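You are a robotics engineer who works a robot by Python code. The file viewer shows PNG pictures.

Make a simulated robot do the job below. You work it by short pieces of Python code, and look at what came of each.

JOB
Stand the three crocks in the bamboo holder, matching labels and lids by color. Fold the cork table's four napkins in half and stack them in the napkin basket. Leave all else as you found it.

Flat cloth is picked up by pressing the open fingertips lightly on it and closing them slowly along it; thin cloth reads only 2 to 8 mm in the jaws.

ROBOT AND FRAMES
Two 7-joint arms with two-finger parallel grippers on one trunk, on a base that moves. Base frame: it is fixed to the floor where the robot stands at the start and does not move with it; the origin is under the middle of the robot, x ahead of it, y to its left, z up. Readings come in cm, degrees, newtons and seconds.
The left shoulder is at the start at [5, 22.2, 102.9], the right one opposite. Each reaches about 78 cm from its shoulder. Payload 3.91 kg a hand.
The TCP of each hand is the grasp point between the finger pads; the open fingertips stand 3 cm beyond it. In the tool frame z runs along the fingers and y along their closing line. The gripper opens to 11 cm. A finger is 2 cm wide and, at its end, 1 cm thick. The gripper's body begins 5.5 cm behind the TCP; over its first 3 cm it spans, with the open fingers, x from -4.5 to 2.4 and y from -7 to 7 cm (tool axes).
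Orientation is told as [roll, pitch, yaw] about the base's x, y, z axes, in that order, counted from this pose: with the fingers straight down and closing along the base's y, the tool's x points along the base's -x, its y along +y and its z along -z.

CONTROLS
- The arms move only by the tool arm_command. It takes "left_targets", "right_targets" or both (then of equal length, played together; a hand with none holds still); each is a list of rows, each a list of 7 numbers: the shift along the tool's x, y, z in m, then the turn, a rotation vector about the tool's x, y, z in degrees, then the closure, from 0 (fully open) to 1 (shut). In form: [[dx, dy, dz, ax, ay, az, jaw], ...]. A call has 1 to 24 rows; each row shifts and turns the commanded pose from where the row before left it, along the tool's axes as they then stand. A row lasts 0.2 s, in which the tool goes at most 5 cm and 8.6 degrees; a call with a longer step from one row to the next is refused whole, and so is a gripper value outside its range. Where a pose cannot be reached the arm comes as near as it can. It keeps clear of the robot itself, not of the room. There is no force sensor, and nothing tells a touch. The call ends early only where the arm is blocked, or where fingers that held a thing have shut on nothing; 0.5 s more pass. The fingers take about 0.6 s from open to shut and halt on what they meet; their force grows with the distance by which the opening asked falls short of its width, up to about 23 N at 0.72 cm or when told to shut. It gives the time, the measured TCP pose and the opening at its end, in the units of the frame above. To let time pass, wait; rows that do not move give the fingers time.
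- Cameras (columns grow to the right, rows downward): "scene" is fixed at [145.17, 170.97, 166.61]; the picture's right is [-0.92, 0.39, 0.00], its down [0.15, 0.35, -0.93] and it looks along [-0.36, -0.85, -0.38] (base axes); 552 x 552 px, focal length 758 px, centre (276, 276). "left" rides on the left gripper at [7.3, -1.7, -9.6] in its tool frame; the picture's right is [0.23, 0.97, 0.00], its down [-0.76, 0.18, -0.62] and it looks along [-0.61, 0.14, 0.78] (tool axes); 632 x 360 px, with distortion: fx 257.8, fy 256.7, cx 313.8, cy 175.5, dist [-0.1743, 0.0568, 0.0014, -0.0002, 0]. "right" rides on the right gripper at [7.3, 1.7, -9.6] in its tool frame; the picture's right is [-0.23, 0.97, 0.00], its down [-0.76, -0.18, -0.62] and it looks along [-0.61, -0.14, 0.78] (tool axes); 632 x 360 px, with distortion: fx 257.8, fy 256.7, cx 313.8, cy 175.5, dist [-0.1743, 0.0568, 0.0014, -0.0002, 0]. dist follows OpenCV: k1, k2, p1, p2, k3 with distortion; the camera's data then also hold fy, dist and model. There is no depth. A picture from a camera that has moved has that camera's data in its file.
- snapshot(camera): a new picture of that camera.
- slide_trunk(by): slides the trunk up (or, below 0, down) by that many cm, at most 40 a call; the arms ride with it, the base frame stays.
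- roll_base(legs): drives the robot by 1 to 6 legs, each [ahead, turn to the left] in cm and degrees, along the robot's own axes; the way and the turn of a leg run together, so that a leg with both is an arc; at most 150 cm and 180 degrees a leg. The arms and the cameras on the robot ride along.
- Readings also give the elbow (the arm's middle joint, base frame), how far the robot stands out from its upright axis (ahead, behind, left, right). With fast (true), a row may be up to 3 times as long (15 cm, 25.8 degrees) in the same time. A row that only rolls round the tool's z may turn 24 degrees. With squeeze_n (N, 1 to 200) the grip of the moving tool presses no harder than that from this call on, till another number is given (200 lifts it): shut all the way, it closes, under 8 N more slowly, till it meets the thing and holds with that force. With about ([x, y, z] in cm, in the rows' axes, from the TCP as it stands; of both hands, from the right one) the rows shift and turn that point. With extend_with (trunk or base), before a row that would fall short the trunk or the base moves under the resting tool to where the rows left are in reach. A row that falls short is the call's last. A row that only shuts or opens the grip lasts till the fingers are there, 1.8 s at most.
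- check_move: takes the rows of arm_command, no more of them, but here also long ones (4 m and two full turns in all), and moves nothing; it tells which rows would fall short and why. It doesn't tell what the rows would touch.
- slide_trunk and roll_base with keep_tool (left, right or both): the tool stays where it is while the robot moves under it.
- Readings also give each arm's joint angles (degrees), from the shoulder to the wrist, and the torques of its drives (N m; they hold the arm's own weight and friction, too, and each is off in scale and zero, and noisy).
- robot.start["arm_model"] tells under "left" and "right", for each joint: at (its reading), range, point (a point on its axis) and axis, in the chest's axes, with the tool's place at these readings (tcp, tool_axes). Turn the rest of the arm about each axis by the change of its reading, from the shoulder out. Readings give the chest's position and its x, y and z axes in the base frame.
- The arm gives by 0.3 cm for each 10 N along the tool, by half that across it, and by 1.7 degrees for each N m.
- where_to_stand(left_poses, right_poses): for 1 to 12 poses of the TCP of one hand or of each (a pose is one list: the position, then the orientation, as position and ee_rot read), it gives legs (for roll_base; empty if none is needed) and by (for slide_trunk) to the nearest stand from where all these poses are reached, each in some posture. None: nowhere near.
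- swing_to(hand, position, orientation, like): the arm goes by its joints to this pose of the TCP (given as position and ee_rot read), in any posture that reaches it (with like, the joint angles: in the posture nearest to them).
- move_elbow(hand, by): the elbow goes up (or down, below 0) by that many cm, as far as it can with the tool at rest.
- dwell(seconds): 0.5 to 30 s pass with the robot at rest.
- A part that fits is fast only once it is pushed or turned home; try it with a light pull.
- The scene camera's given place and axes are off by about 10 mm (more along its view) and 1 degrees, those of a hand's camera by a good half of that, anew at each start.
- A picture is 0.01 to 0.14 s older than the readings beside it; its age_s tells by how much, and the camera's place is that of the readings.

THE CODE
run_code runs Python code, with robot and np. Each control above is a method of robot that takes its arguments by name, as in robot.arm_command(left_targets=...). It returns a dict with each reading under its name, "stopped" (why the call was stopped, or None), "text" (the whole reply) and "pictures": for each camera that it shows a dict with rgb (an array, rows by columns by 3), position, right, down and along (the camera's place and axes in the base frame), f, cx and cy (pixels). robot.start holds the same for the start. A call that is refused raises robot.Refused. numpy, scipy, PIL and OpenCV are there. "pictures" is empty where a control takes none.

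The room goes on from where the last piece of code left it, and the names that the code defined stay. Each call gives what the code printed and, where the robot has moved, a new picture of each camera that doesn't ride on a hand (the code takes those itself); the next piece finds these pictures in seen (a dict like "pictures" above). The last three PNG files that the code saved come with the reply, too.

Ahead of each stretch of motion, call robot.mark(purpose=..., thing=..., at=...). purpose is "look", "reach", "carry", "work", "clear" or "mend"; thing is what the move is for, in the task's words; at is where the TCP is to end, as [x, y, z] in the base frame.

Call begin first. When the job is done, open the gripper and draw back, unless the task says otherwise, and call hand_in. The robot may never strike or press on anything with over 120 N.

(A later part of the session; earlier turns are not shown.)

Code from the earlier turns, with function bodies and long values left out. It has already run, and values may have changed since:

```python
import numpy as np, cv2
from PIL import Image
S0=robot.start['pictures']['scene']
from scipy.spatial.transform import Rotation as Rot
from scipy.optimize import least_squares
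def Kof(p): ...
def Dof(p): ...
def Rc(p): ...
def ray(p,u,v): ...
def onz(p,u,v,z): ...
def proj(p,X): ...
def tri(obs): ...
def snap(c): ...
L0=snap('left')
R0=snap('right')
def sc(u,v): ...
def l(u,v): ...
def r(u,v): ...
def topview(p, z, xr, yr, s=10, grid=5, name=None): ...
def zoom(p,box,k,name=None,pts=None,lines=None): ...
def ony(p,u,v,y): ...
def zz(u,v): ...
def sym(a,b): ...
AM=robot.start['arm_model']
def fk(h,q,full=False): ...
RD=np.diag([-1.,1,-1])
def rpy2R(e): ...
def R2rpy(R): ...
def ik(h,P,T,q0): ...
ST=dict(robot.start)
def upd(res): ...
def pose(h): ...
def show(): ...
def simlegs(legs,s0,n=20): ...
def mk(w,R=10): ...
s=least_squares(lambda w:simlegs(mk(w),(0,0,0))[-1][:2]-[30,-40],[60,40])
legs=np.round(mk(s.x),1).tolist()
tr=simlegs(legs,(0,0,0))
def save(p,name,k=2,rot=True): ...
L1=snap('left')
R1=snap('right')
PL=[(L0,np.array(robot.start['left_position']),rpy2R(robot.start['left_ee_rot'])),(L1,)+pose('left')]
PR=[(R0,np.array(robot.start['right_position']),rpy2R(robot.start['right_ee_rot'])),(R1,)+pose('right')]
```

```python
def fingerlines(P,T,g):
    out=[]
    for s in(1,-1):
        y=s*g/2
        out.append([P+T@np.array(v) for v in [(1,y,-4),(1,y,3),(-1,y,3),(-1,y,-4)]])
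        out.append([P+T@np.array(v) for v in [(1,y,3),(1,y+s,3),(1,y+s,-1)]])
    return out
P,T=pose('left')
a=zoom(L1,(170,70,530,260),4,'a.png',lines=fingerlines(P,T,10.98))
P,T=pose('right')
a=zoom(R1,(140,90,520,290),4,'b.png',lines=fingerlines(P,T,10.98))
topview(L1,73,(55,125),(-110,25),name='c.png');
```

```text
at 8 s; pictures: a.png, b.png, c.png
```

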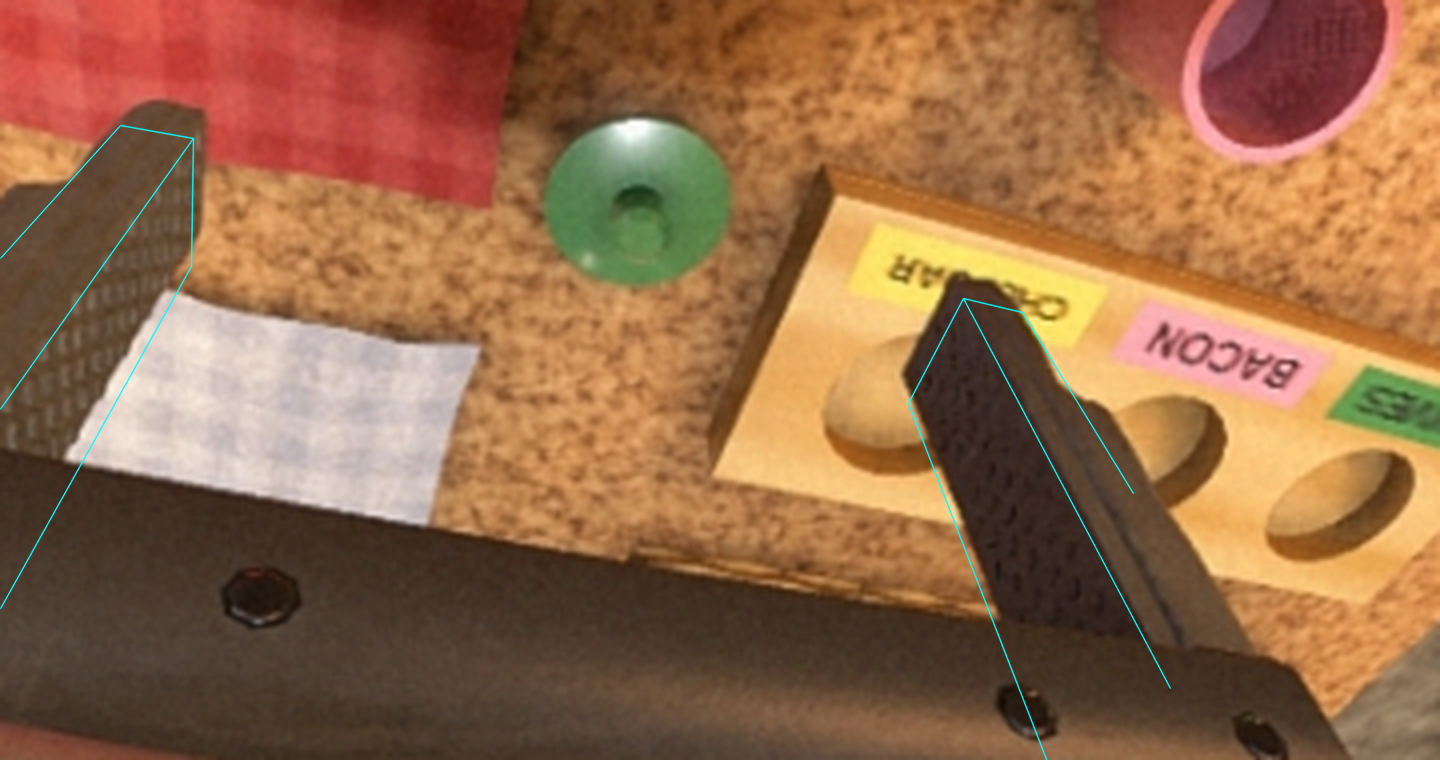

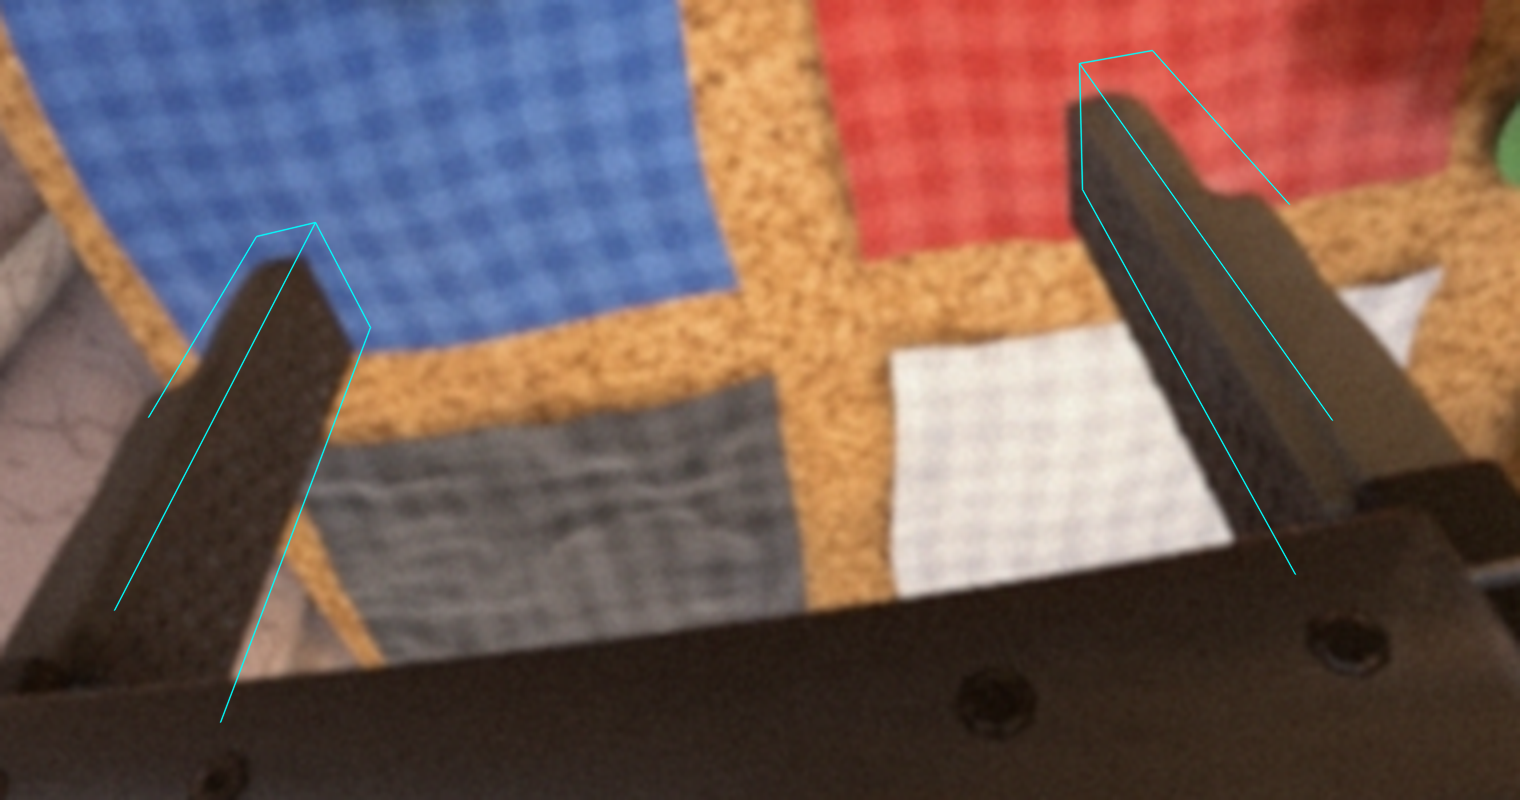

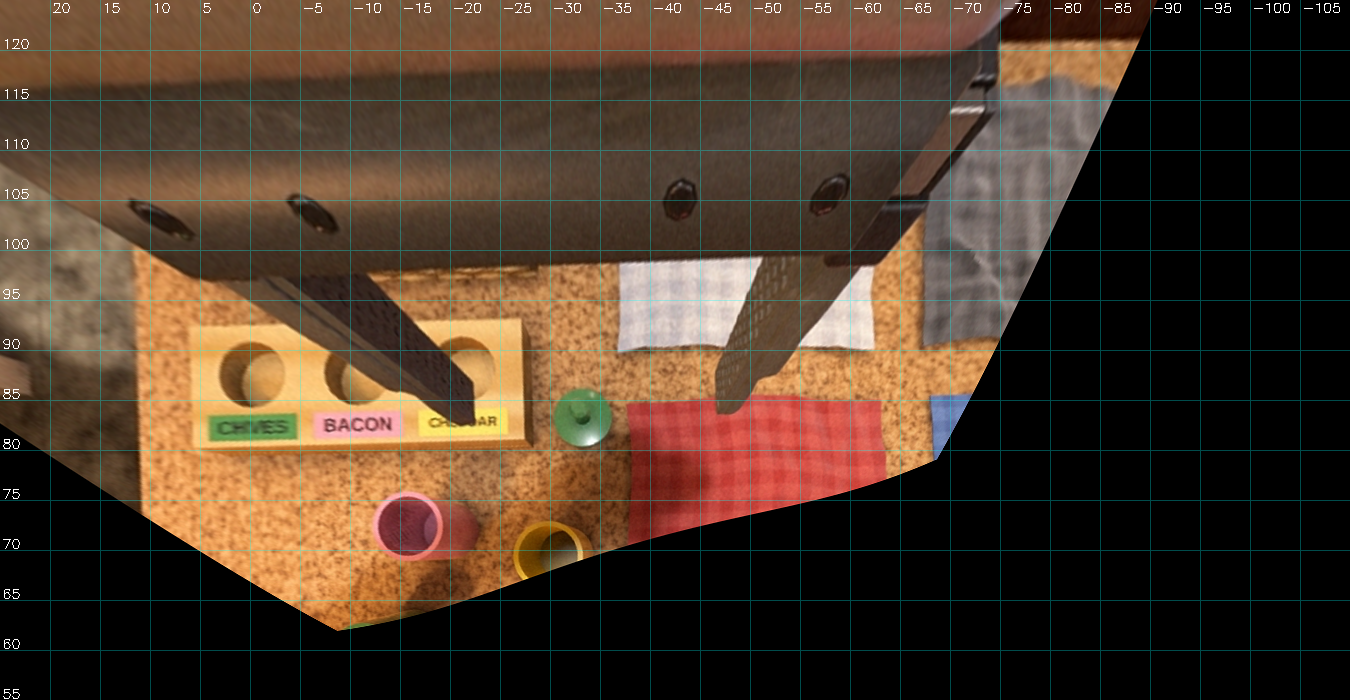

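```python
from scipy.spatial.transform import Slerp
JAW={'left':0.0,'right':0.0}
def g2j(g): return float(np.clip(1-g/11.0,0,1))
def dense(P0,T0,j0,wps,blend):
    # wps: (P,T,jaw); returns dense samples with rounded corners
    Ps=[np.array(P0,float)];Ts=[T0];js=[j0]
    for w in wps:
        Ps.append(np.array(w[0],float));Ts.append(Ts[-1] if len(w)<2 or w[1] is None else w[1]);js.append(js[-1] if len(w)<3 or w[2] is None else w[2])
    n=len(Ps)-1;sl=Slerp(np.arange(n+1),Rot.from_matrix(Ts));u=np.linspace(0,n,n*100+1)
    Ps=np.array(Ps);L=np.linalg.norm(np.diff(Ps,axis=0),axis=1)
    P=np.stack([np.interp(u,np.arange(n+1),Ps[:,k]) for k in range(3)],1)
    for i in range(1,n):
        b=blend[i-1] if np.ndim(blend) else blend
        if b<=0 or L[i-1]<1e-3 or L[i]<1e-3: continue
        fa=min(b/L[i-1],.5);fb=min(b/L[i],.5)
        A=Ps[i]+(Ps[i-1]-Ps[i])*fa;B=Ps[i]+(Ps[i+1]-Ps[i])*fb
        m=(u>=i-fa)&(u<=i+fb);t=np.where(u[m]<i,.5*(u[m]-(i-fa))/fa,.5+.5*(u[m]-i)/fb)[:,None]
        P[m]=(1-t)**2*A+2*t*(1-t)*Ps[i]+t*t*B
    return P,sl(u),np.interp(u,np.arange(n+1),js)
def plan(spec,v=4.0,w=7.5,blend=3,vend=1.2,dj=0.35,start=None):
    D={h:dense(*(start[h] if start else pose(h)),JAW[h],spec[h],blend) for h in spec}
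    c=None
    for h,(P,R,j) in D.items():
        ci=np.maximum.reduce([np.linalg.norm(np.diff(P,axis=0),axis=1)/v,np.degrees((R[:-1].inv()*R[1:]).magnitude())/w,np.abs(np.diff(j))/dj])
        c=ci if c is None else np.maximum(c,ci)
    s=np.r_[0,np.cumsum(c+1e-9)];tot=s[-1]
    k0=min(1,max(0.4,vend/v));k1=min(1,vend/v)
    sp=np.minimum.reduce([np.ones_like(s),np.sqrt(k0**2+0.7*s),np.sqrt(k1**2*0.6+0.45*(tot-s))])
    tt=np.r_[0,np.cumsum(np.diff(s)/((sp[1:]+sp[:-1])/2))];N=max(1,int(np.ceil(tt[-1])))
    idx=np.interp(np.linspace(0,tt[-1],N+1),tt,np.arange(len(tt)));out={}
    for h,(P,R,j) in D.items():
        ii=np.arange(len(P));Pn=np.stack([np.interp(idx,ii,P[:,k]) for k in range(3)],1);Rn=Slerp(ii,R)(np.clip(idx,0,ii[-1]));jn=np.interp(idx,ii,j)
        rows=[]
        for k in range(N):
            rows.append([*(Rn[k].inv().apply(Pn[k+1]-Pn[k])/100),*np.degrees((Rn[k].inv()*Rn[k+1]).as_rotvec()),float(np.clip(jn[k+1],0,1))])
        out[h]=[[float(x) for x in r_] for r_ in rows]
    return out
def run(rows,**kw):
    N=len(next(iter(rows.values())))
    for a in range(0,N,24):
        res=upd(robot.arm_command(**{h+'_targets':rows[h][a:a+24] for h in rows},**kw))
        for h in rows: JAW[h]=rows[h][a:a+24][-1][6]
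        if res['stopped']: print('STOPPED',res['stopped']);break
    return res
def go(spec,kw={},**k): return run(plan(spec,**k),**kw)
def chk(spec,**k):
    rows=plan(spec,**k);print(len(next(iter(rows.values()))),'rows',robot.check_move(**{h+'_targets':rows[h][:24] for h in rows})['text'])
def grip(spec,n=1,**kw): return run({h:[[0,0,0,0,0,0,j]]*n for h,j in spec.items()},**kw)
def shot(h):
    p=snap(h);(PL if h=='left' else PR).append((p,)+pose(h));return p
TD=rpy2R([0,0,2])
print(tri([(L0,99/2-.25,381/2-.25),(L1,631.75-460/2,359.75-692/2)]))
sp={'left':[([69.3,-31.3,85.5],TD,g2j(8))]}
chk(sp)
robot.mark(purpose='reach',thing='yellow crock',at=[69.3,-31.3,85.5])
res=go(sp);show();L2=shot('left');save(L2,'a.png')
```

```text
(array([ 69.29, -31.77,  78.53]), [0.22, 0.22])
5 rows every row is in reach
left [69.28, -31.24, 85.46] [0.2, 0.0, 2.0] gap 8.02 q [96.9, 29.4, -95.1, 108.0, -84.8, 86.7, -102.8] elbow [60.0, -4.0, 106.0]
right [68.68, -66.76, 99.52] [-0.1, -0.1, 2.9] gap 10.98 q [-19.4, 131.0, 31.4, 111.6, -52.2, 81.5, -142.9] elbow [45.7, -83.9, 121.5]
t 9.6 base [29.78, -40.6, 2.9] chest [30.1, -40.67, 102.93] stopped None
at 10 s; pictures: scene, a.png
```

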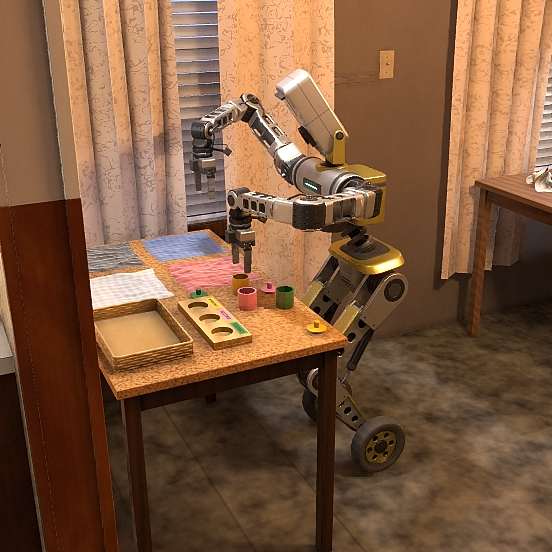

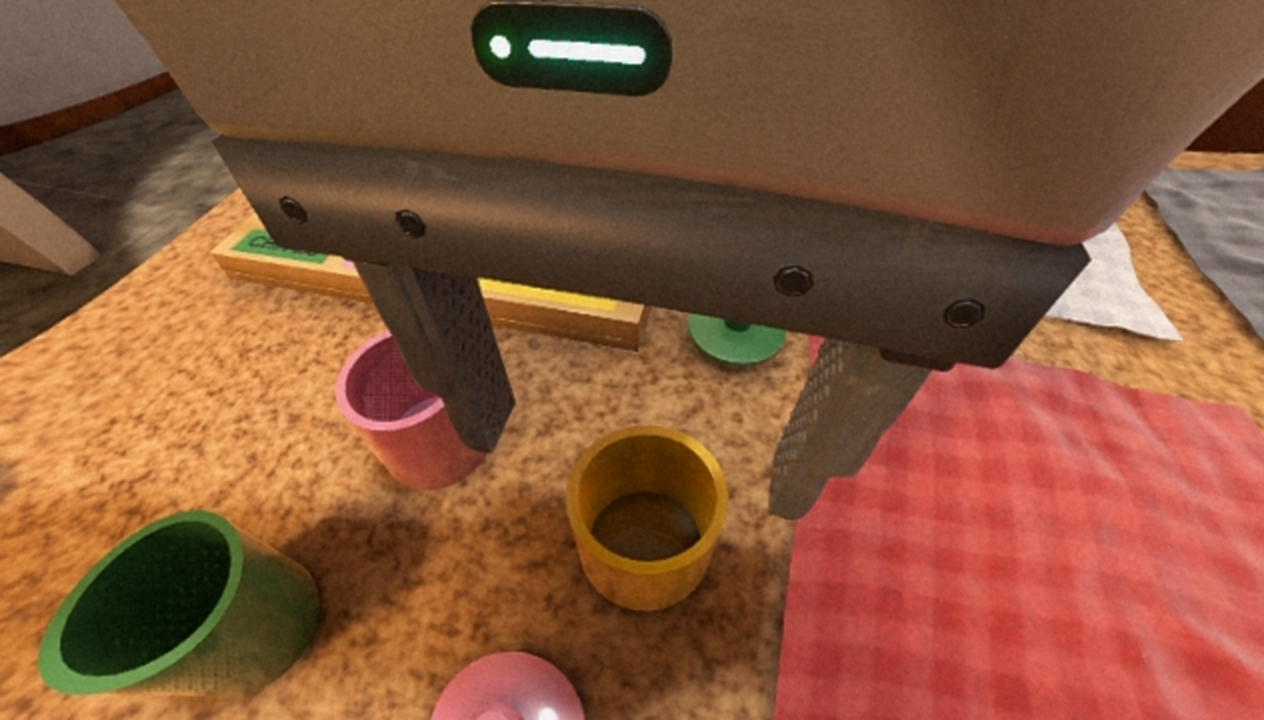

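```python
CAL={'left':np.zeros(6),'right':np.zeros(6)};ZT=73.0
def fix(h,e,cal=None):
    p,P,T=e;c=CAL[h] if cal is None else cal
    q=dict(p);R=Rc(p);u,_,vt=np.linalg.svd(R);R=u@vt
    dR=T@Rot.from_rotvec(np.radians(c[3:])).as_matrix()@T.T
    Rn=R@dR.T;q['right'],q['down'],q['along']=Rn;q['position']=np.array(p['position'])+T@c[:3];return q
def rays(p,uv):
    n=cv2.undistortPointsIter(np.array(uv,float).reshape(-1,1,2),Kof(p),Dof(p),None,None,(3,100,1e-9))[:,0]
    return np.c_[n,np.ones(len(n))]
def onzs(p,n,z):
    d=n@Rc(p);return p['position']+d*((z-p['position'][2])/d[:,2])[:,None]
def handmask(h,e,gap=None):
    p,P,T=e;m=np.full((360,632),255,np.uint8)
    poly={'left':[(0,360),(0,290),(80,245),(130,170),(180,180),(490,225),(530,290),(632,350),(632,360)],'right':[(70,360),(110,260),(490,200),(545,240),(545,290),(632,360)]}[h]
    cv2.fillPoly(m,[np.array(poly)],0);return m
def match(ha,ea,hb,eb,z,s=8,half=12,srch=14,thr=0.78):
    xr=(54,122);yr=(-100,12);pa=fix(ha,ea);pb=fix(hb,eb);ims=[]
    for h,e,p in((ha,ea,pa),(hb,eb,pb)):
        g=cv2.cvtColor(topview(p,z,xr,yr,s,0),cv2.COLOR_RGB2GRAY).astype(np.float32)
        hsv=cv2.cvtColor(topview(p,z,xr,yr,s,0),cv2.COLOR_RGB2HSV)
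        q=dict(p);q['rgb']=np.repeat(handmask(h,e)[...,None],3,2);m=topview(q,z,xr,yr,s,0)[...,0]>250
        cork=cv2.blur(((hsv[...,0]>=7)&(hsv[...,0]<=20)&(hsv[...,1]>90)).astype(np.float32),(2*half+1,)*2)>0.93
        m=cv2.erode(m.astype(np.uint8),np.ones((2*half+3,)*2))>0
        ims.append((cv2.GaussianBlur(g,(0,0),1.0)-cv2.GaussianBlur(g,(0,0),5),m&cork))
    (A,ma),(B,mb)=ims;out=[]
    for i in range(half+srch,A.shape[0]-half-srch,12):
        for j in range(half+srch,A.shape[1]-half-srch,12):
            if not(ma[i,j] and mb[i,j]): continue
            t=A[i-half:i+half+1,j-half:j+half+1]
            if t.std()<2.5: continue
            c=cv2.matchTemplate(B[i-half-srch:i+half+srch+1,j-half-srch:j+half+srch+1],t,cv2.TM_CCOEFF_NORMED)
            a,b=np.unravel_index(c.argmax(),c.shape)
            if c[a,b]<thr or min(a,b)<1 or max(a,b)>2*srch-1: continue
            da=a-srch+.5*(c[a-1,b]-c[a+1,b])/(c[a-1,b]-2*c[a,b]+c[a+1,b]);db=b-srch+.5*(c[a,b-1]-c[a,b+1])/(c[a,b-1]-2*c[a,b]+c[a,b+1])
            out.append([xr[1]-i/s,yr[1]-j/s,z,xr[1]-(i+da)/s,yr[1]-(j+db)/s,z])
    if len(out)<5: return None
    o=np.array(out);return (ha,ea,rays(pa,proj(pa,o[:,:3])),hb,eb,rays(pb,proj(pb,o[:,3:])))
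def allviews(): return [('left',e) for e in PL]+[('right',e) for e in PR]
def bundle(M,extra=None):
    def f(w):
        c={'left':w[:6],'right':w[6:12]};r_=[]
        for ha,ea,na,hb,eb,nb in M:
            d=(onzs(fix(ha,ea,c[ha]),na,w[12])-onzs(fix(hb,eb,c[hb]),nb,w[12]))[:,:2].ravel()
            r_.append(d/0.1*min(1,np.sqrt(12/len(na))))
        r_.append(w[:12]/np.array([.35]*3+[.4]*3+[.35]*3+[.4]*3))
        if extra: r_.append(extra(c,w[12]))
        return np.concatenate(r_)
    s=least_squares(f,np.r_[CAL['left'],CAL['right'],ZT],loss='soft_l1')
    cov=np.linalg.inv(s.jac.T@s.jac);return s.x,np.sqrt(np.diag(cov))
def report(M):
    for ha,ea,na,hb,eb,nb in M:
        d=(onzs(fix(ha,ea),na,ZT)-onzs(fix(hb,eb),nb,ZT))[:,:2];print(ha,ea[1],hb,eb[1],len(na),np.median(d,0),np.median(np.abs(d-np.median(d,0)),0))
for it in range(2):
    V=allviews();M=[m for i in range(len(V)) for j in range(i) if (m:=match(*V[i],*V[j],ZT,srch=20 if it==0 else 8)) is not None]
    w,sd=bundle(M);CAL['left']=w[:6];CAL['right']=w[6:12];ZT=w[12];print(w,sd)
report(M)
```

```text
[-0.22 -0.18 -0.42  0.3   0.1  -0.44  0.18  0.18  0.4   0.04  0.23 -0.36
 73.52] [0.3  0.29 0.47 0.05 0.08 0.04 0.31 0.3  0.47 0.04 0.12 0.04 0.47]
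[-0.24 -0.14 -0.46  0.31  0.1  -0.44  0.21  0.15  0.42 -0.04  0.14 -0.39
 73.56] [0.32 0.28 0.5  0.06 0.09 0.04 0.32 0.29 0.5  0.13 0.17 0.12 0.5 ]
left [ 77.02 -36.91  92.39] left [47.11  1.38 92.35] 5 [-0.01  0.01] [0.01 0.02]
left [ 69.28 -31.24  85.46] left [47.11  1.38 92.35] 9 [-0.    0.01] [0.01 0.  ]
left [ 69.28 -31.24  85.46] left [ 77.02 -36.91  92.39] 136 [0.   0.01] [0.01 0.01]
right [ 37.23 -28.02  99.55] left [47.11  1.38 92.35] 31 [0.01 0.01] [0.02 0.02]
right [ 37.23 -28.02  99.55] left [ 69.28 -31.24  85.46] 13 [-0.02  0.01] [0.01 0.02]
right [ 68.66 -66.79  99.52] left [ 77.02 -36.91  92.39] 89 [0.   0.01] [0.01 0.01]
right [ 68.66 -66.79  99.52] left [ 69.28 -31.24  85.46] 25 [ 0. -0.] [0.02 0.02]
at 10 s; pictures: none, as the robot has not moved
```

```python
def z2(box,k,u,v): return np.array([box[0]+(u+.5)/k-.5,box[1]+(v+.5)/k-.5])
FT=[('left',PL[1],(1,5.49,3),z2((170,70),4,950,279)),('left',PL[1],(-1,5.49,3),z2((170,70),4,903,375)),('left',PL[1],(1,-5.49,3),z2((170,70),4,205,109)),('left',PL[1],(-1,-5.49,3),z2((170,70),4,200,236)),
('right',PR[1],(1,-5.49,3),z2((140,90),4,303,256)),('right',PR[1],(-1,-5.49,3),z2((140,90),4,355,348)),('right',PR[1],(1,5.49,3),z2((140,90),4,1067,102)),('right',PR[1],(-1,5.49,3),z2((140,90),4,1071,220))]
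def extra(c,z): return np.concatenate([(proj(fix(h,e,c[h]),e[1]+e[2]@np.array(X))[0]-uv)/1.0 for h,e,X,uv in FT])
w,sd=bundle(M,extra);CAL['left']=w[:6];CAL['right']=w[6:12];ZT=w[12];print(w,sd);print(extra(CAL,ZT))
report(M)
P,T=PL[2][1:];p=fix('left',PL[2])
zoom(p,(200,50,480,210),5,'a.png',lines=fingerlines(P,T,8.02));
```

```text
[-0.14  0.04 -0.64  0.33  0.13 -0.43  0.29  0.17  0.28 -0.16  0.15 -0.49
 73.73] [0.05 0.04 0.07 0.05 0.09 0.03 0.06 0.05 0.07 0.08 0.1  0.06 0.08]
[ 0.64 -1.08 -0.99  0.96  0.58  0.32  0.56  0.05 -0.7  -1.12  0.06  1.66
  0.02 -0.82 -0.45  0.88]
left [ 77.02 -36.91  92.39] left [47.11  1.38 92.35] 5 [-0.02  0.01] [0.   0.02]
left [ 69.28 -31.24  85.46] left [47.11  1.38 92.35] 9 [-0.  0.] [0. 0.]
left [ 69.28 -31.24  85.46] left [ 77.02 -36.91  92.39] 136 [0.01 0.01] [0.01 0.01]
right [ 37.23 -28.02  99.55] left [47.11  1.38 92.35] 31 [0.01 0.  ] [0.02 0.02]
right [ 37.23 -28.02  99.55] left [ 69.28 -31.24  85.46] 13 [-0.02  0.  ] [0.02 0.01]
right [ 68.66 -66.79  99.52] left [ 77.02 -36.91  92.39] 89 [0. 0.] [0.01 0.02]
right [ 68.66 -66.79  99.52] left [ 69.28 -31.24  85.46] 25 [-0.01 -0.01] [0.02 0.02]
at 10 s; pictures: a.png
```

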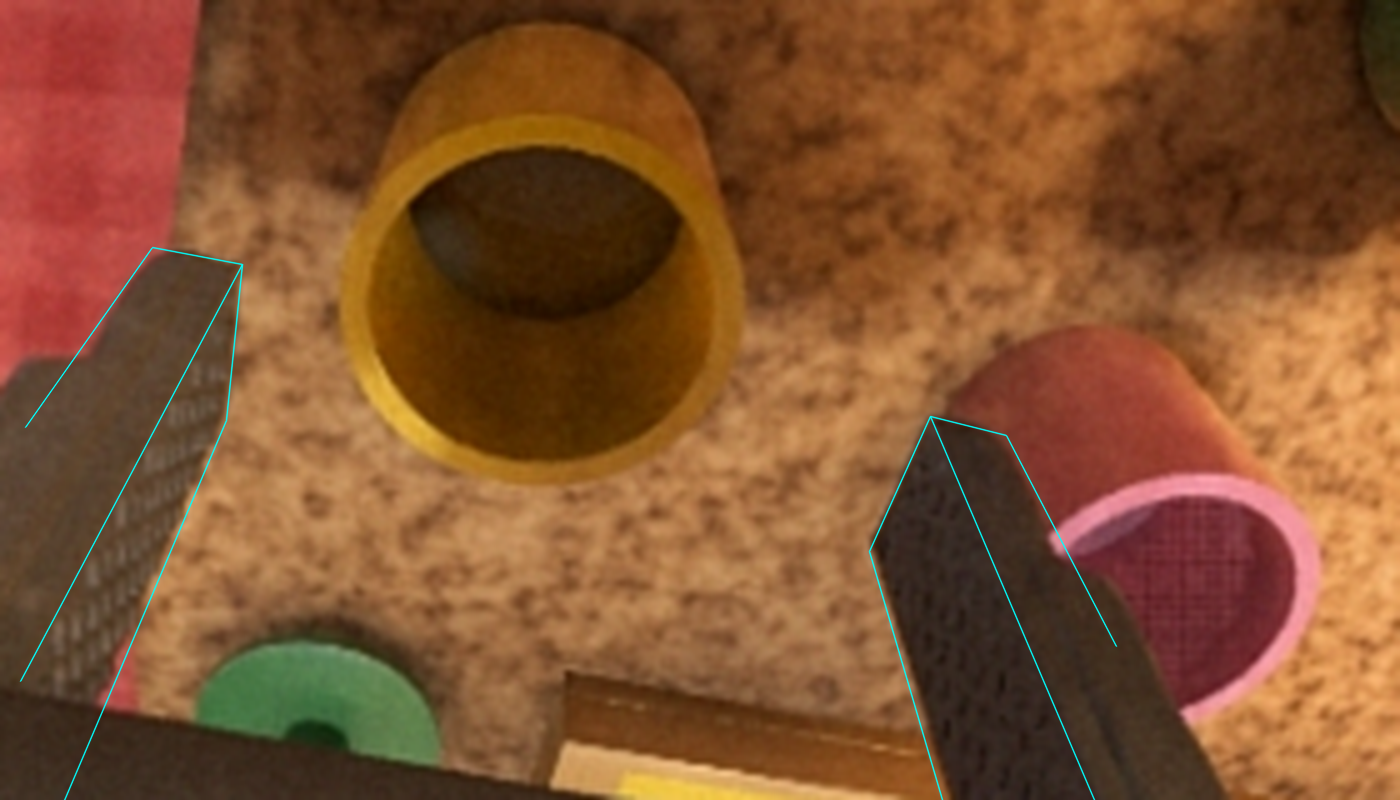

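```python
from scipy.ndimage import map_coordinates
def circ(c,n=72,a0=0,a1=360):
    a=np.radians(np.linspace(a0,a1,n));return np.stack([c[0]+c[3]*np.cos(a),c[1]+c[3]*np.sin(a),np.full(n,c[2])],1)
def edges(p,c,sr,arc=(0,360),mask=None):
    lab=cv2.GaussianBlur(cv2.cvtColor(p['rgb'],cv2.COLOR_RGB2LAB).astype(np.float32),(0,0),0.7)*np.array([.5,1,1],np.float32)
    X=circ(c,72,*arc);uv=proj(p,X);uo=proj(p,circ([c[0],c[1],c[2],c[3]+.1],72,*arc));tg=np.gradient(uv,axis=0);nr=np.c_[tg[:,1],-tg[:,0]];nr/=np.linalg.norm(nr,axis=1)[:,None]+1e-9
    t=np.arange(-sr,sr+.01,.25);out=[]
    for a,n in zip(uv,nr):
        if not(3<a[0]<628 and 3<a[1]<356): continue
        if mask is not None and mask[int(a[1]),int(a[0])]==0: continue
        q=a+t[:,None]*n;pr=np.stack([map_coordinates(lab[...,k],[q[:,1],q[:,0]],order=1,mode='nearest') for k in range(3)],1)
        g=np.linalg.norm(np.gradient(pr,axis=0),axis=1)*4;i=g.argmax()
        if g[i]>2.5 and 0<i<len(t)-1: out.append(q[i])
    return np.array(out)
def fitc(views,c0,free=(0,1,2,3),srs=(4,2.5,1.5),arcs=None):
    c=np.array(c0,float);free=list(free)
    for sr in srs:
        E=[(p,edges(p,c,sr,arcs[i] if arcs else (0,360))) for i,p in enumerate(views)];E=[(p,rays(p,e)) for p,e in E if len(e)>3]
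        def f(w):
            d=c.copy();d[free]=w
            return np.concatenate([np.linalg.norm(onzs(p,n,d[2])[:,:2]-d[:2],axis=1)-d[3] for p,n in E])
        s=least_squares(f,c[free],loss='cauchy',f_scale=.04);c[free]=s.x
    return c,round(float(np.median(np.abs(s.fun))),3),len(s.fun)
l0,l1,l2=[fix('left',e) for e in PL[:3]]
CR={}
o=onz(l2,*z2((200,50),5,543,298),79.1);print(o)
for nm,vs,c0 in(('yellow',[l0,l1,l2],[o[0],o[1],79.1,2.6]),('pink',[l1,l2],[*onz(l1,631.75-280/2,359.75-556/2,79.1),2.6]),('green',[l2],[*onz(l2,631.75-143/2,359.75-601/2,79.1),2.6])):
    if nm=='green': c0[2]=CR['yellow'][2]
    r_=fitc(vs,c0,free=(0,1,2,3) if nm!='green' else (0,1,3),srs=(3,2,1.5));CR[nm]=r_[0];print(nm,c0,r_)
ls=[circ(c) for c in CR.values()]+[circ([c[0],c[1],ZT,c[3]]) for c in CR.values()]
zoom(l2,(200,0,632,230),3,'a.png',lines=ls);zoom(l1,(260,0,632,240),4,'b.png',lines=ls);zoom(l0,(0,90,360,240),4,'c.png',lines=ls);
```

```text
[ 69.41 -31.68  79.1 ]
yellow [np.float64(69.41206561300973), np.float64(-31.677618928328087), 79.1, 2.6] (array([ 69.34, -31.73,  79.36,   2.55]), 0.045, 136)
pink [np.float64(71.71818879412878), np.float64(-20.51524349230373), np.float64(79.1), 2.6] (array([ 71.69, -20.66,  79.34,   2.56]), 0.027, 89)
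green [np.float64(60.87373712824183), np.float64(-16.553481795625654), np.float64(79.36363909921813), 2.6] (array([ 60.93, -16.72,  79.36,   2.61]), 0.029, 26)
at 10 s; pictures: a.png, b.png, c.png
```

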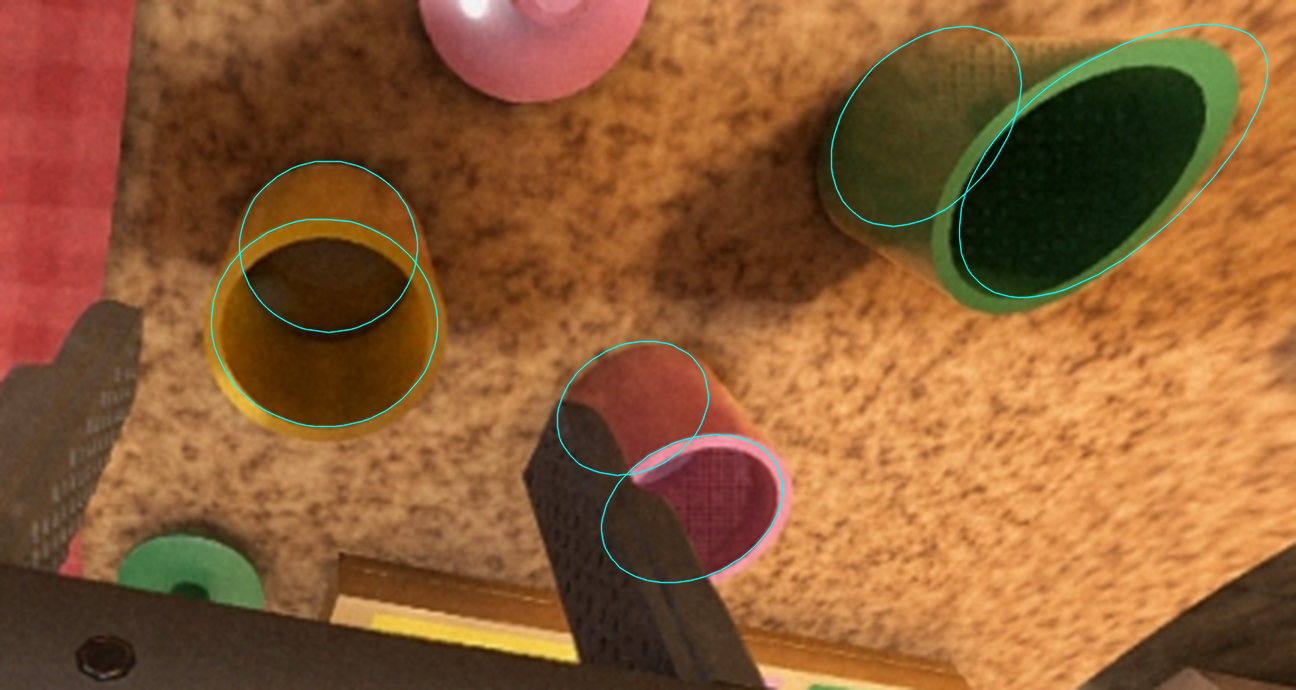

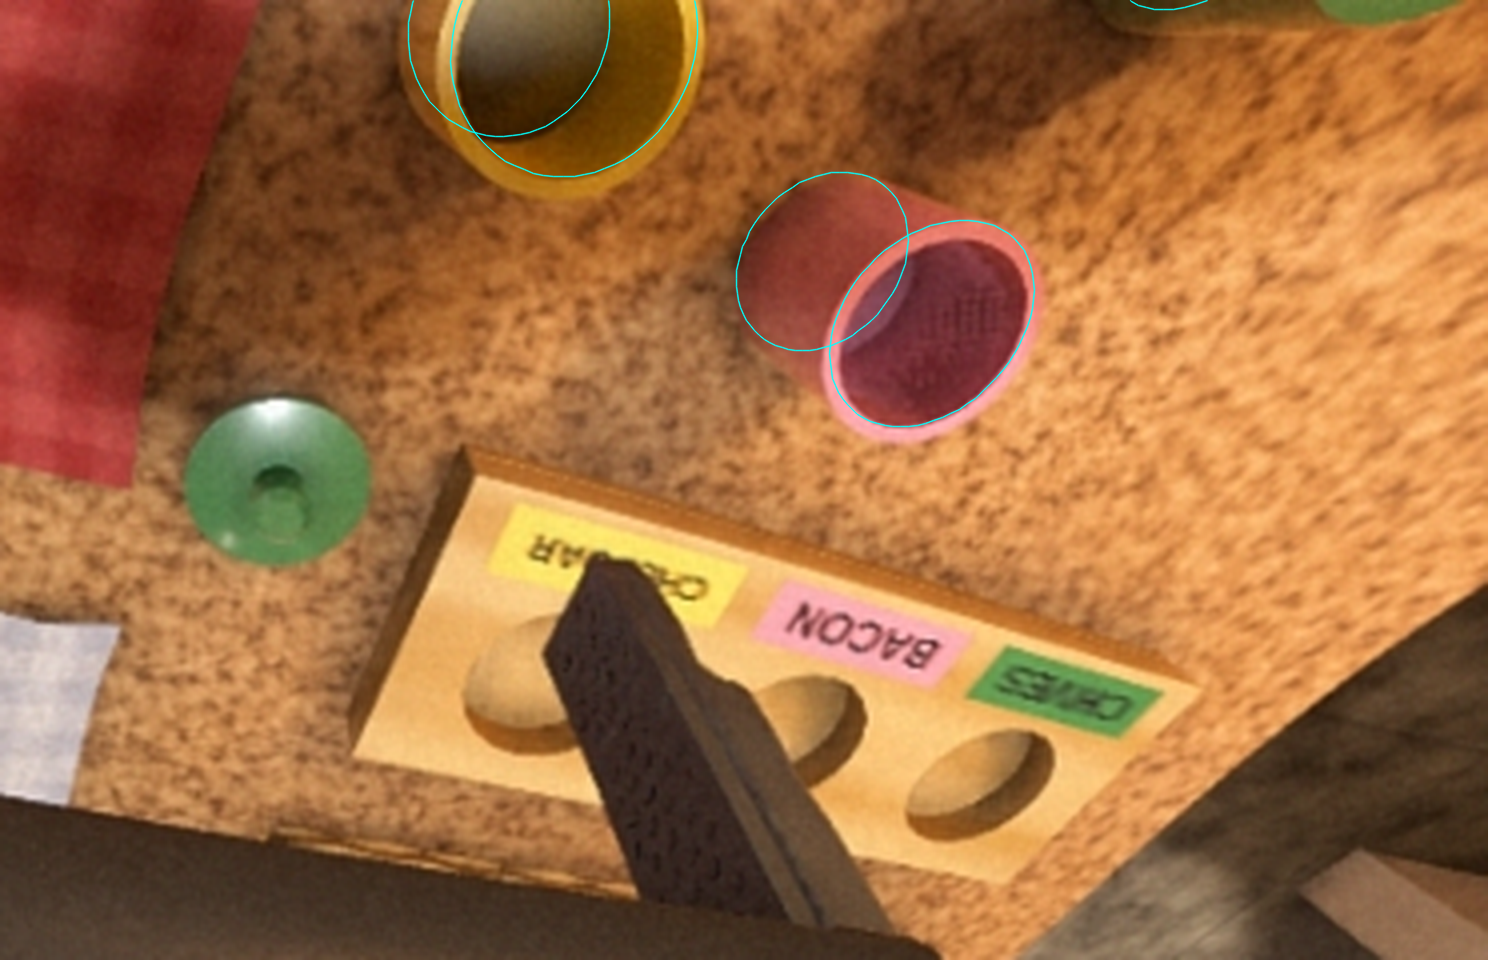

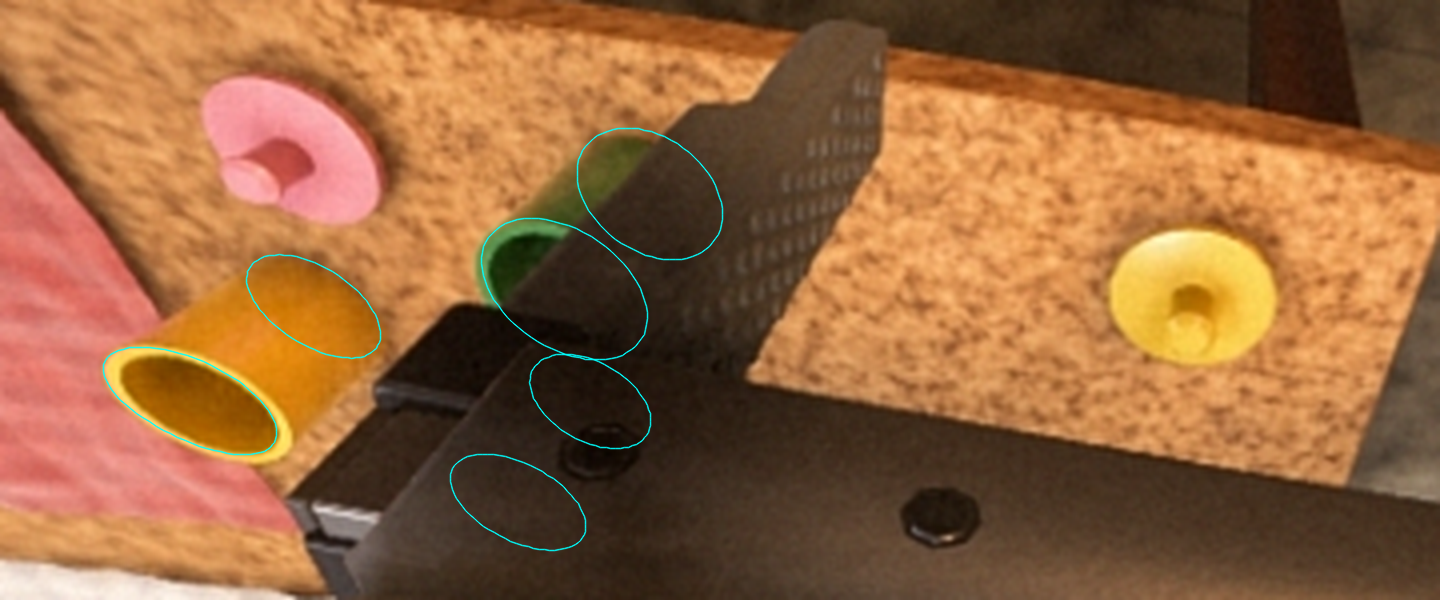

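```python
def circ_from_pts(obs,z0,r0=None,fixz=False):
    # obs: list of (p,[uv...])
    E=[(p,rays(p,np.array(u))) for p,u in obs];c=onzs(E[0][0],E[0][1],z0).mean(0)
    f=lambda w:np.concatenate([np.linalg.norm(onzs(p,n,z0 if fixz else w[2])[:,:2]-w[:2],axis=1)-(r0 or w[3]) for p,n in E]+[[1e-4*(w[2]-z0),1e-4*(w[3]-2.5)]])
    s=least_squares(f,[c[0],c[1],z0,r0 or 2.5]);w=s.x
    if r0:w[3]=r0
    return w
for nm,vs in(('yellow',[l0,l1,l2]),('pink',[l1,l2])):
    c0=CR[nm].copy();c0[0]+=.1;c0[3]=2.3
    r_=fitc(vs,c0,srs=(3,2,1.5));CR[nm]=r_[0];print(nm,r_)
g=circ_from_pts([(l2,[z2((200,0),3,*u) for u in [(950,240),(1010,290),(1110,240),(1205,110),(1160,66),(1030,120)]])],CR['yellow'][2],fixz=True)
r_=fitc([l2],g,free=(0,1,3),srs=(3,2));CR['green']=r_[0];print('green',r_)
# holder: near right top corner seen in l1 and l2
print('holder top corner',tri([(l1,*z2((260,0),4,477,474)),(l2,*z2((200,0),3,337,597))]),'bottom',tri([(l1,*z2((260,0),4,466,445)),(l2,*z2((200,0),3,340,553))]))
ls=[circ(c) for c in CR.values()]+[circ([c[0],c[1],z,2.7]) for c in CR.values() for z in(ZT,c[2])]
zoom(l2,(200,0,632,230),3,'a.png',lines=ls);
```

```text
yellow (array([ 69.6 , -31.66,  79.25,   2.36]), 0.019, 188)
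pink (array([ 71.88, -20.4 ,  79.24,   2.37]), 0.001, 119)
green (array([ 61.31, -16.89,  79.25,   2.37]), 0.007, 72)
holder top corner (array([ 80.04, -28.53,  76.34]), [0.01, 0.01]) bottom (array([ 80.17, -28.34,  73.86]), [0.06, 0.06])
at 10 s; pictures: a.png
```

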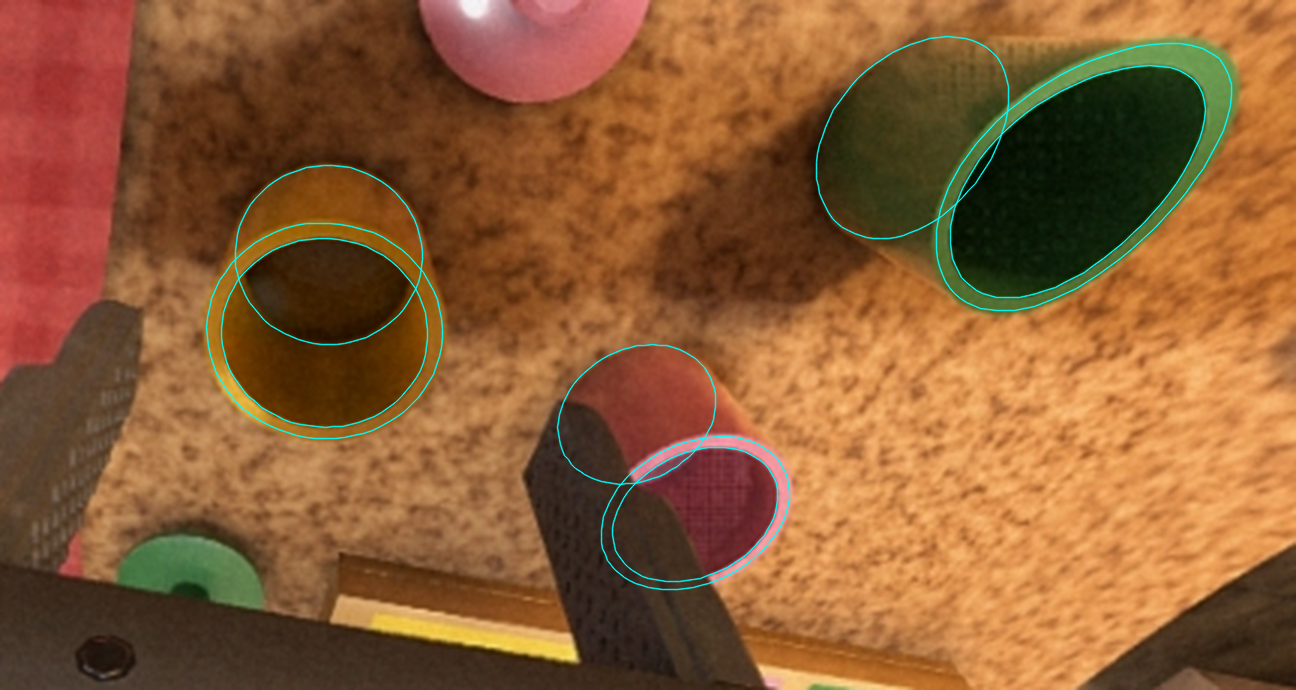

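```python
ZH=76.3
B=(260,0)
HO={}
HO['green']=circ_from_pts([(l1,[z2(B,4,*u) for u in [(906,815),(945,841),(1010,818),(1055,760),(1025,729),(960,750)]])],ZH,fixz=True)
HO['pink']=circ_from_pts([(l1,[z2(B,4,*u) for u in [(755,690),(820,675),(858,690),(867,720),(845,762),(808,788)]])],ZH,fixz=True)
HO['yellow']=circ_from_pts([(l1,[z2(B,4,*u) for u in [(550,615),(495,638),(464,695),(485,742),(530,755),(575,747)]])],ZH,fixz=True)
print(HO)
fl=circ_from_pts([(l1,[z2(B,4,*u) for u in [(467,700),(490,722),(530,730),(565,722)]])],74.5,r0=3.0,fixz=True);print('floor',fl)
for z in (74.0,74.3,74.6): print(z,np.linalg.norm(onzs(l1,rays(l1,[z2(B,4,*u) for u in [(490,722),(530,730),(565,722)]]),z)[:,:2]-HO['yellow'][:2],axis=1))
# lids
LD={}
kp=tri([(l0,*z2((0,90),4,250,180)),(fix('right',PR[0]),676/2-.25,402/2-.25)]);print('pink knob',kp)
ky=tri([(l0,*z2((0,90),4,1190,335)),(fix('right',PR[0]),1027/2-.25,333/2-.25)]);print('yellow knob',ky)
r0_,r1_=fix('right',PR[0]),fix('right',PR[1])
kg=tri([(l1,*z2(B,4,281,517)),(r1_,631.75-186/2,359.75-466/2)]);print('green knob',kg)
LD['pink']=fitc([l0,l2],[kp[0][0],kp[0][1],74.6,2.75],srs=(4,2,1.5));LD['yellow']=fitc([l0,r0_],[ky[0][0],ky[0][1],74.6,2.75],srs=(4,2,1.5));LD['green']=fitc([l1,l2],[kg[0][0],kg[0][1],74.6,2.75],srs=(4,2,1.5));print(LD)
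ls=[circ(c) for c in HO.values()]+[circ(c[0]) for c in LD.values()]
zoom(l1,(260,60,632,240),4,'a.png',lines=ls);zoom(l0,(0,90,360,240),4,'b.png',lines=ls);
S1=seen['scene'];zoom(S1,(170,260,340,360),8,'c.png');
```

```text
{'green': array([85.63, -3.95, 76.3 ,  2.88]), 'pink': array([ 85.88, -13.47,  76.3 ,   2.94]), 'yellow': array([ 86.32, -22.92,  76.3 ,   2.93])}
floor [ 86.51 -22.58  74.5    3.  ]
74.0 [3.49 3.76 3.79]
74.3 [3.29 3.5  3.51]
74.6 [3.1  3.23 3.23]
pink knob (array([ 61.08, -28.83,  76.67]), [0.02, 0.02])
yellow knob (array([60.16,  2.22, 76.68]), [0.03, 0.03])
green knob (array([ 82.76, -33.41,  76.53]), [0.11, 0.11])
{'pink': (array([ 61.16, -28.85,  74.79,   2.78]), 0.016, 98), 'yellow': (array([60.25,  2.21, 74.68,  2.8 ]), 0.037, 136), 'green': (array([ 82.8 , -33.49,  74.75,   2.77]), 0.029, 110)}
at 10 s; pictures: a.png, b.png, c.png
```

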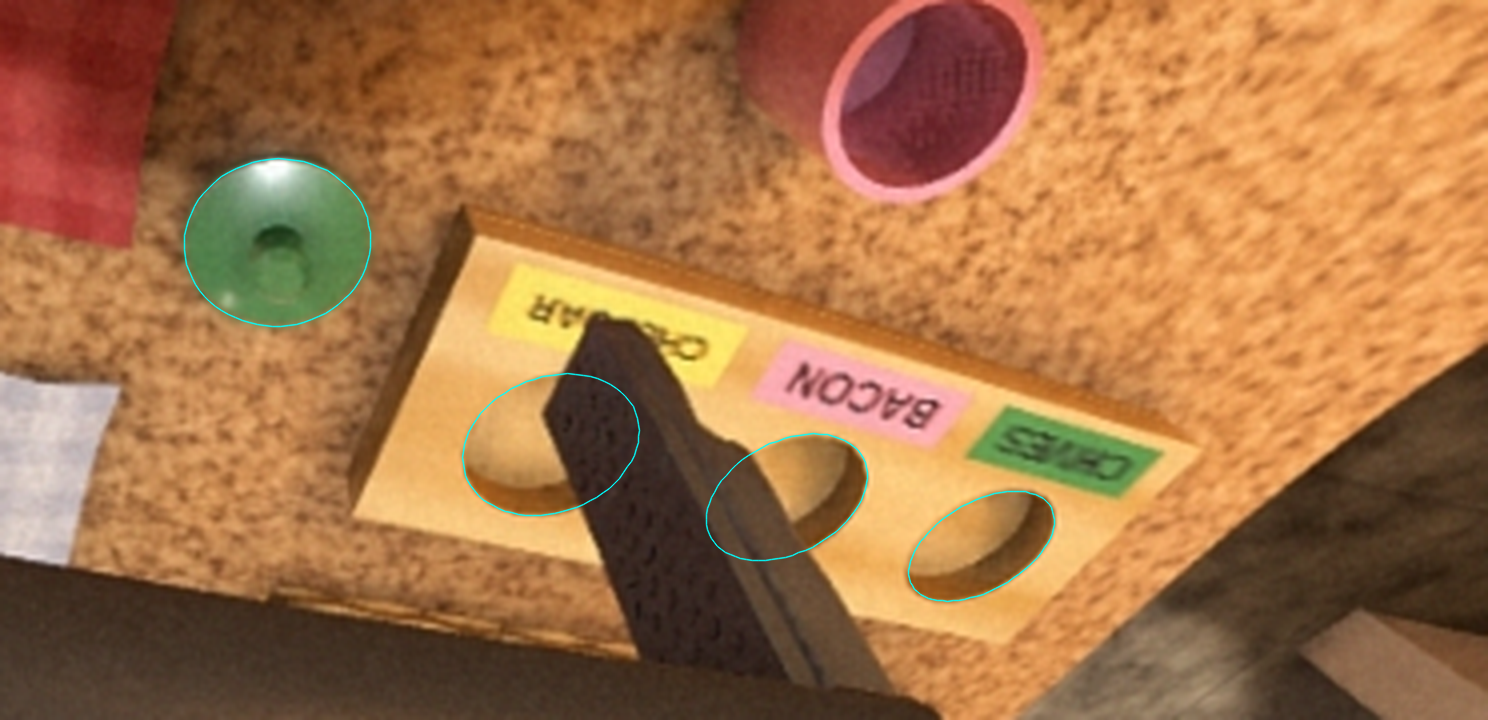

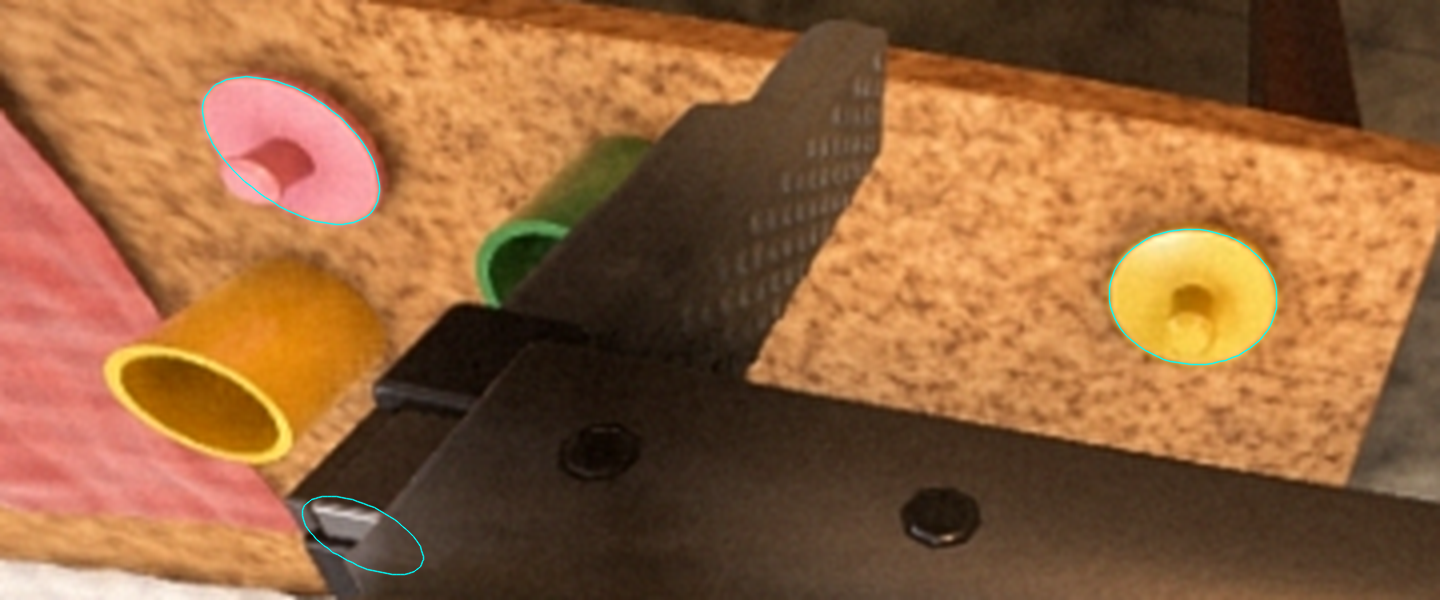

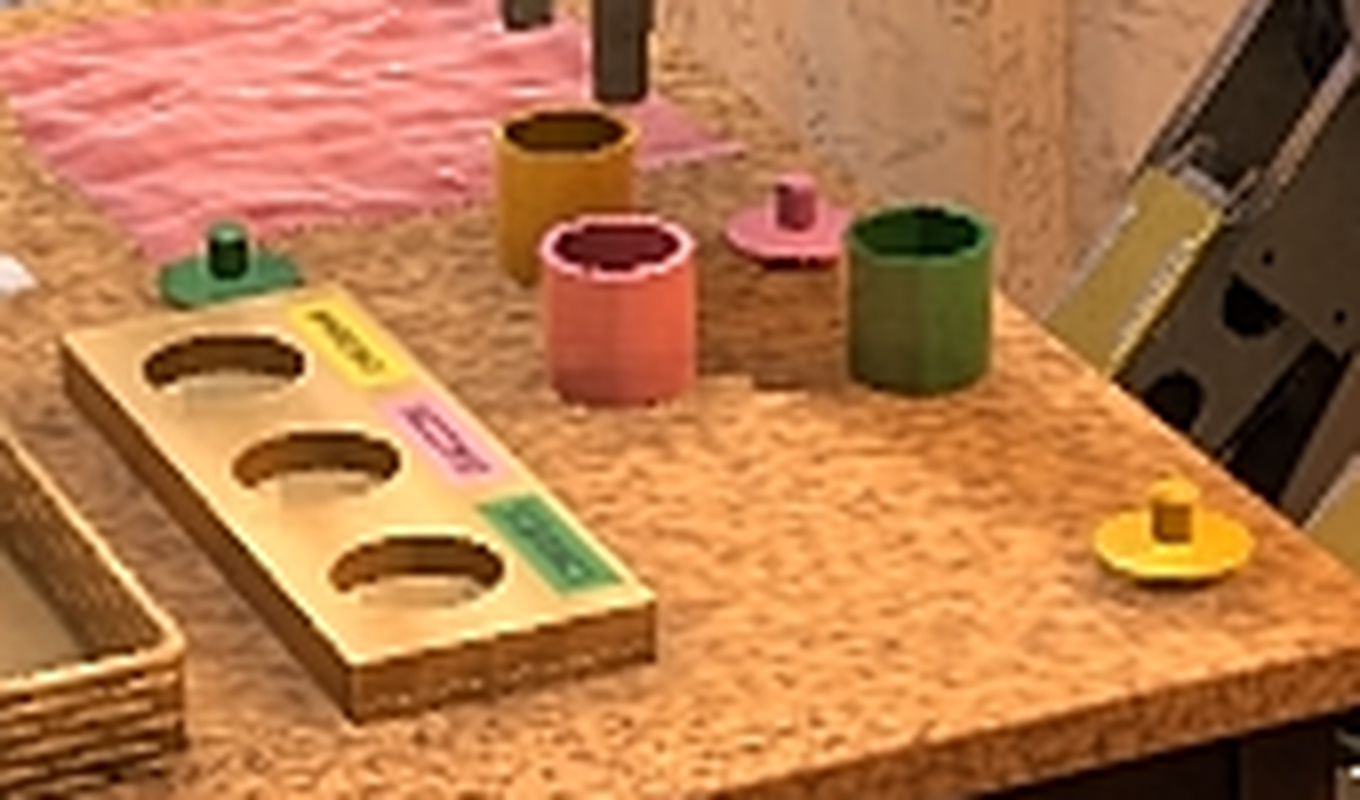

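```python
LD={k:v[0] for k,v in LD.items()}
c=CR['yellow'];hh=HO['yellow']
robot.mark(purpose='reach',thing='yellow crock',at=[c[0],c[1],79.0])
go({'left':[([c[0],c[1],83],TD),([c[0],c[1],79.0],TD,g2j(7.2))]})
grip({'left':1.0},squeeze_n=15);show();Lg=snap('left');eg=(Lg,)+pose('left')
print('crock in hand',fitc([fix('left',eg)],c,free=(0,1,2),srs=(3,2)))
if 5<ST['left_finger_gap']<5.8:
    robot.mark(purpose='carry',thing='yellow crock',at=[hh[0],hh[1],80.2])
    go({'left':[([c[0]+1,c[1],85],TD),([hh[0]-3,hh[1]-1,85.5],TD),([hh[0],hh[1],84],TD)]});show()
    L3=shot('left');save(L3,'a.png')
```

```text
left [69.63, -31.7, 79.03] [-0.2, -0.1, 2.0] gap 5.55 q [90.1, 28.0, -99.4, 106.2, -92.6, 80.8, -102.5] elbow [60.5, -4.6, 102.6]
right [68.68, -66.76, 99.52] [-0.1, -0.1, 2.9] gap 10.98 q [-19.4, 131.0, 31.4, 111.6, -52.2, 81.5, -142.9] elbow [45.7, -83.9, 121.5]
t 12.0 base [29.78, -40.6, 2.9] chest [30.1, -40.67, 102.93] stopped None
crock in hand (array([ 69.54, -31.69,  79.32,   2.36]), 0.011, 69)
left [86.28, -22.96, 83.86] [-0.1, 0.0, 2.0] gap 5.55 q [93.2, 21.8, -95.8, 60.9, -85.1, 87.3, -142.0] elbow [61.8, -7.6, 104.0]
right [68.69, -66.75, 99.53] [-0.1, -0.1, 2.9] gap 10.98 q [-19.2, 131.2, 31.6, 111.3, -51.9, 82.0, -143.1] elbow [45.6, -83.9, 121.3]
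t 14.1 base [29.78, -40.6, 2.9] chest [30.1, -40.67, 102.63] stopped None
at 14 s; pictures: scene, a.png
```

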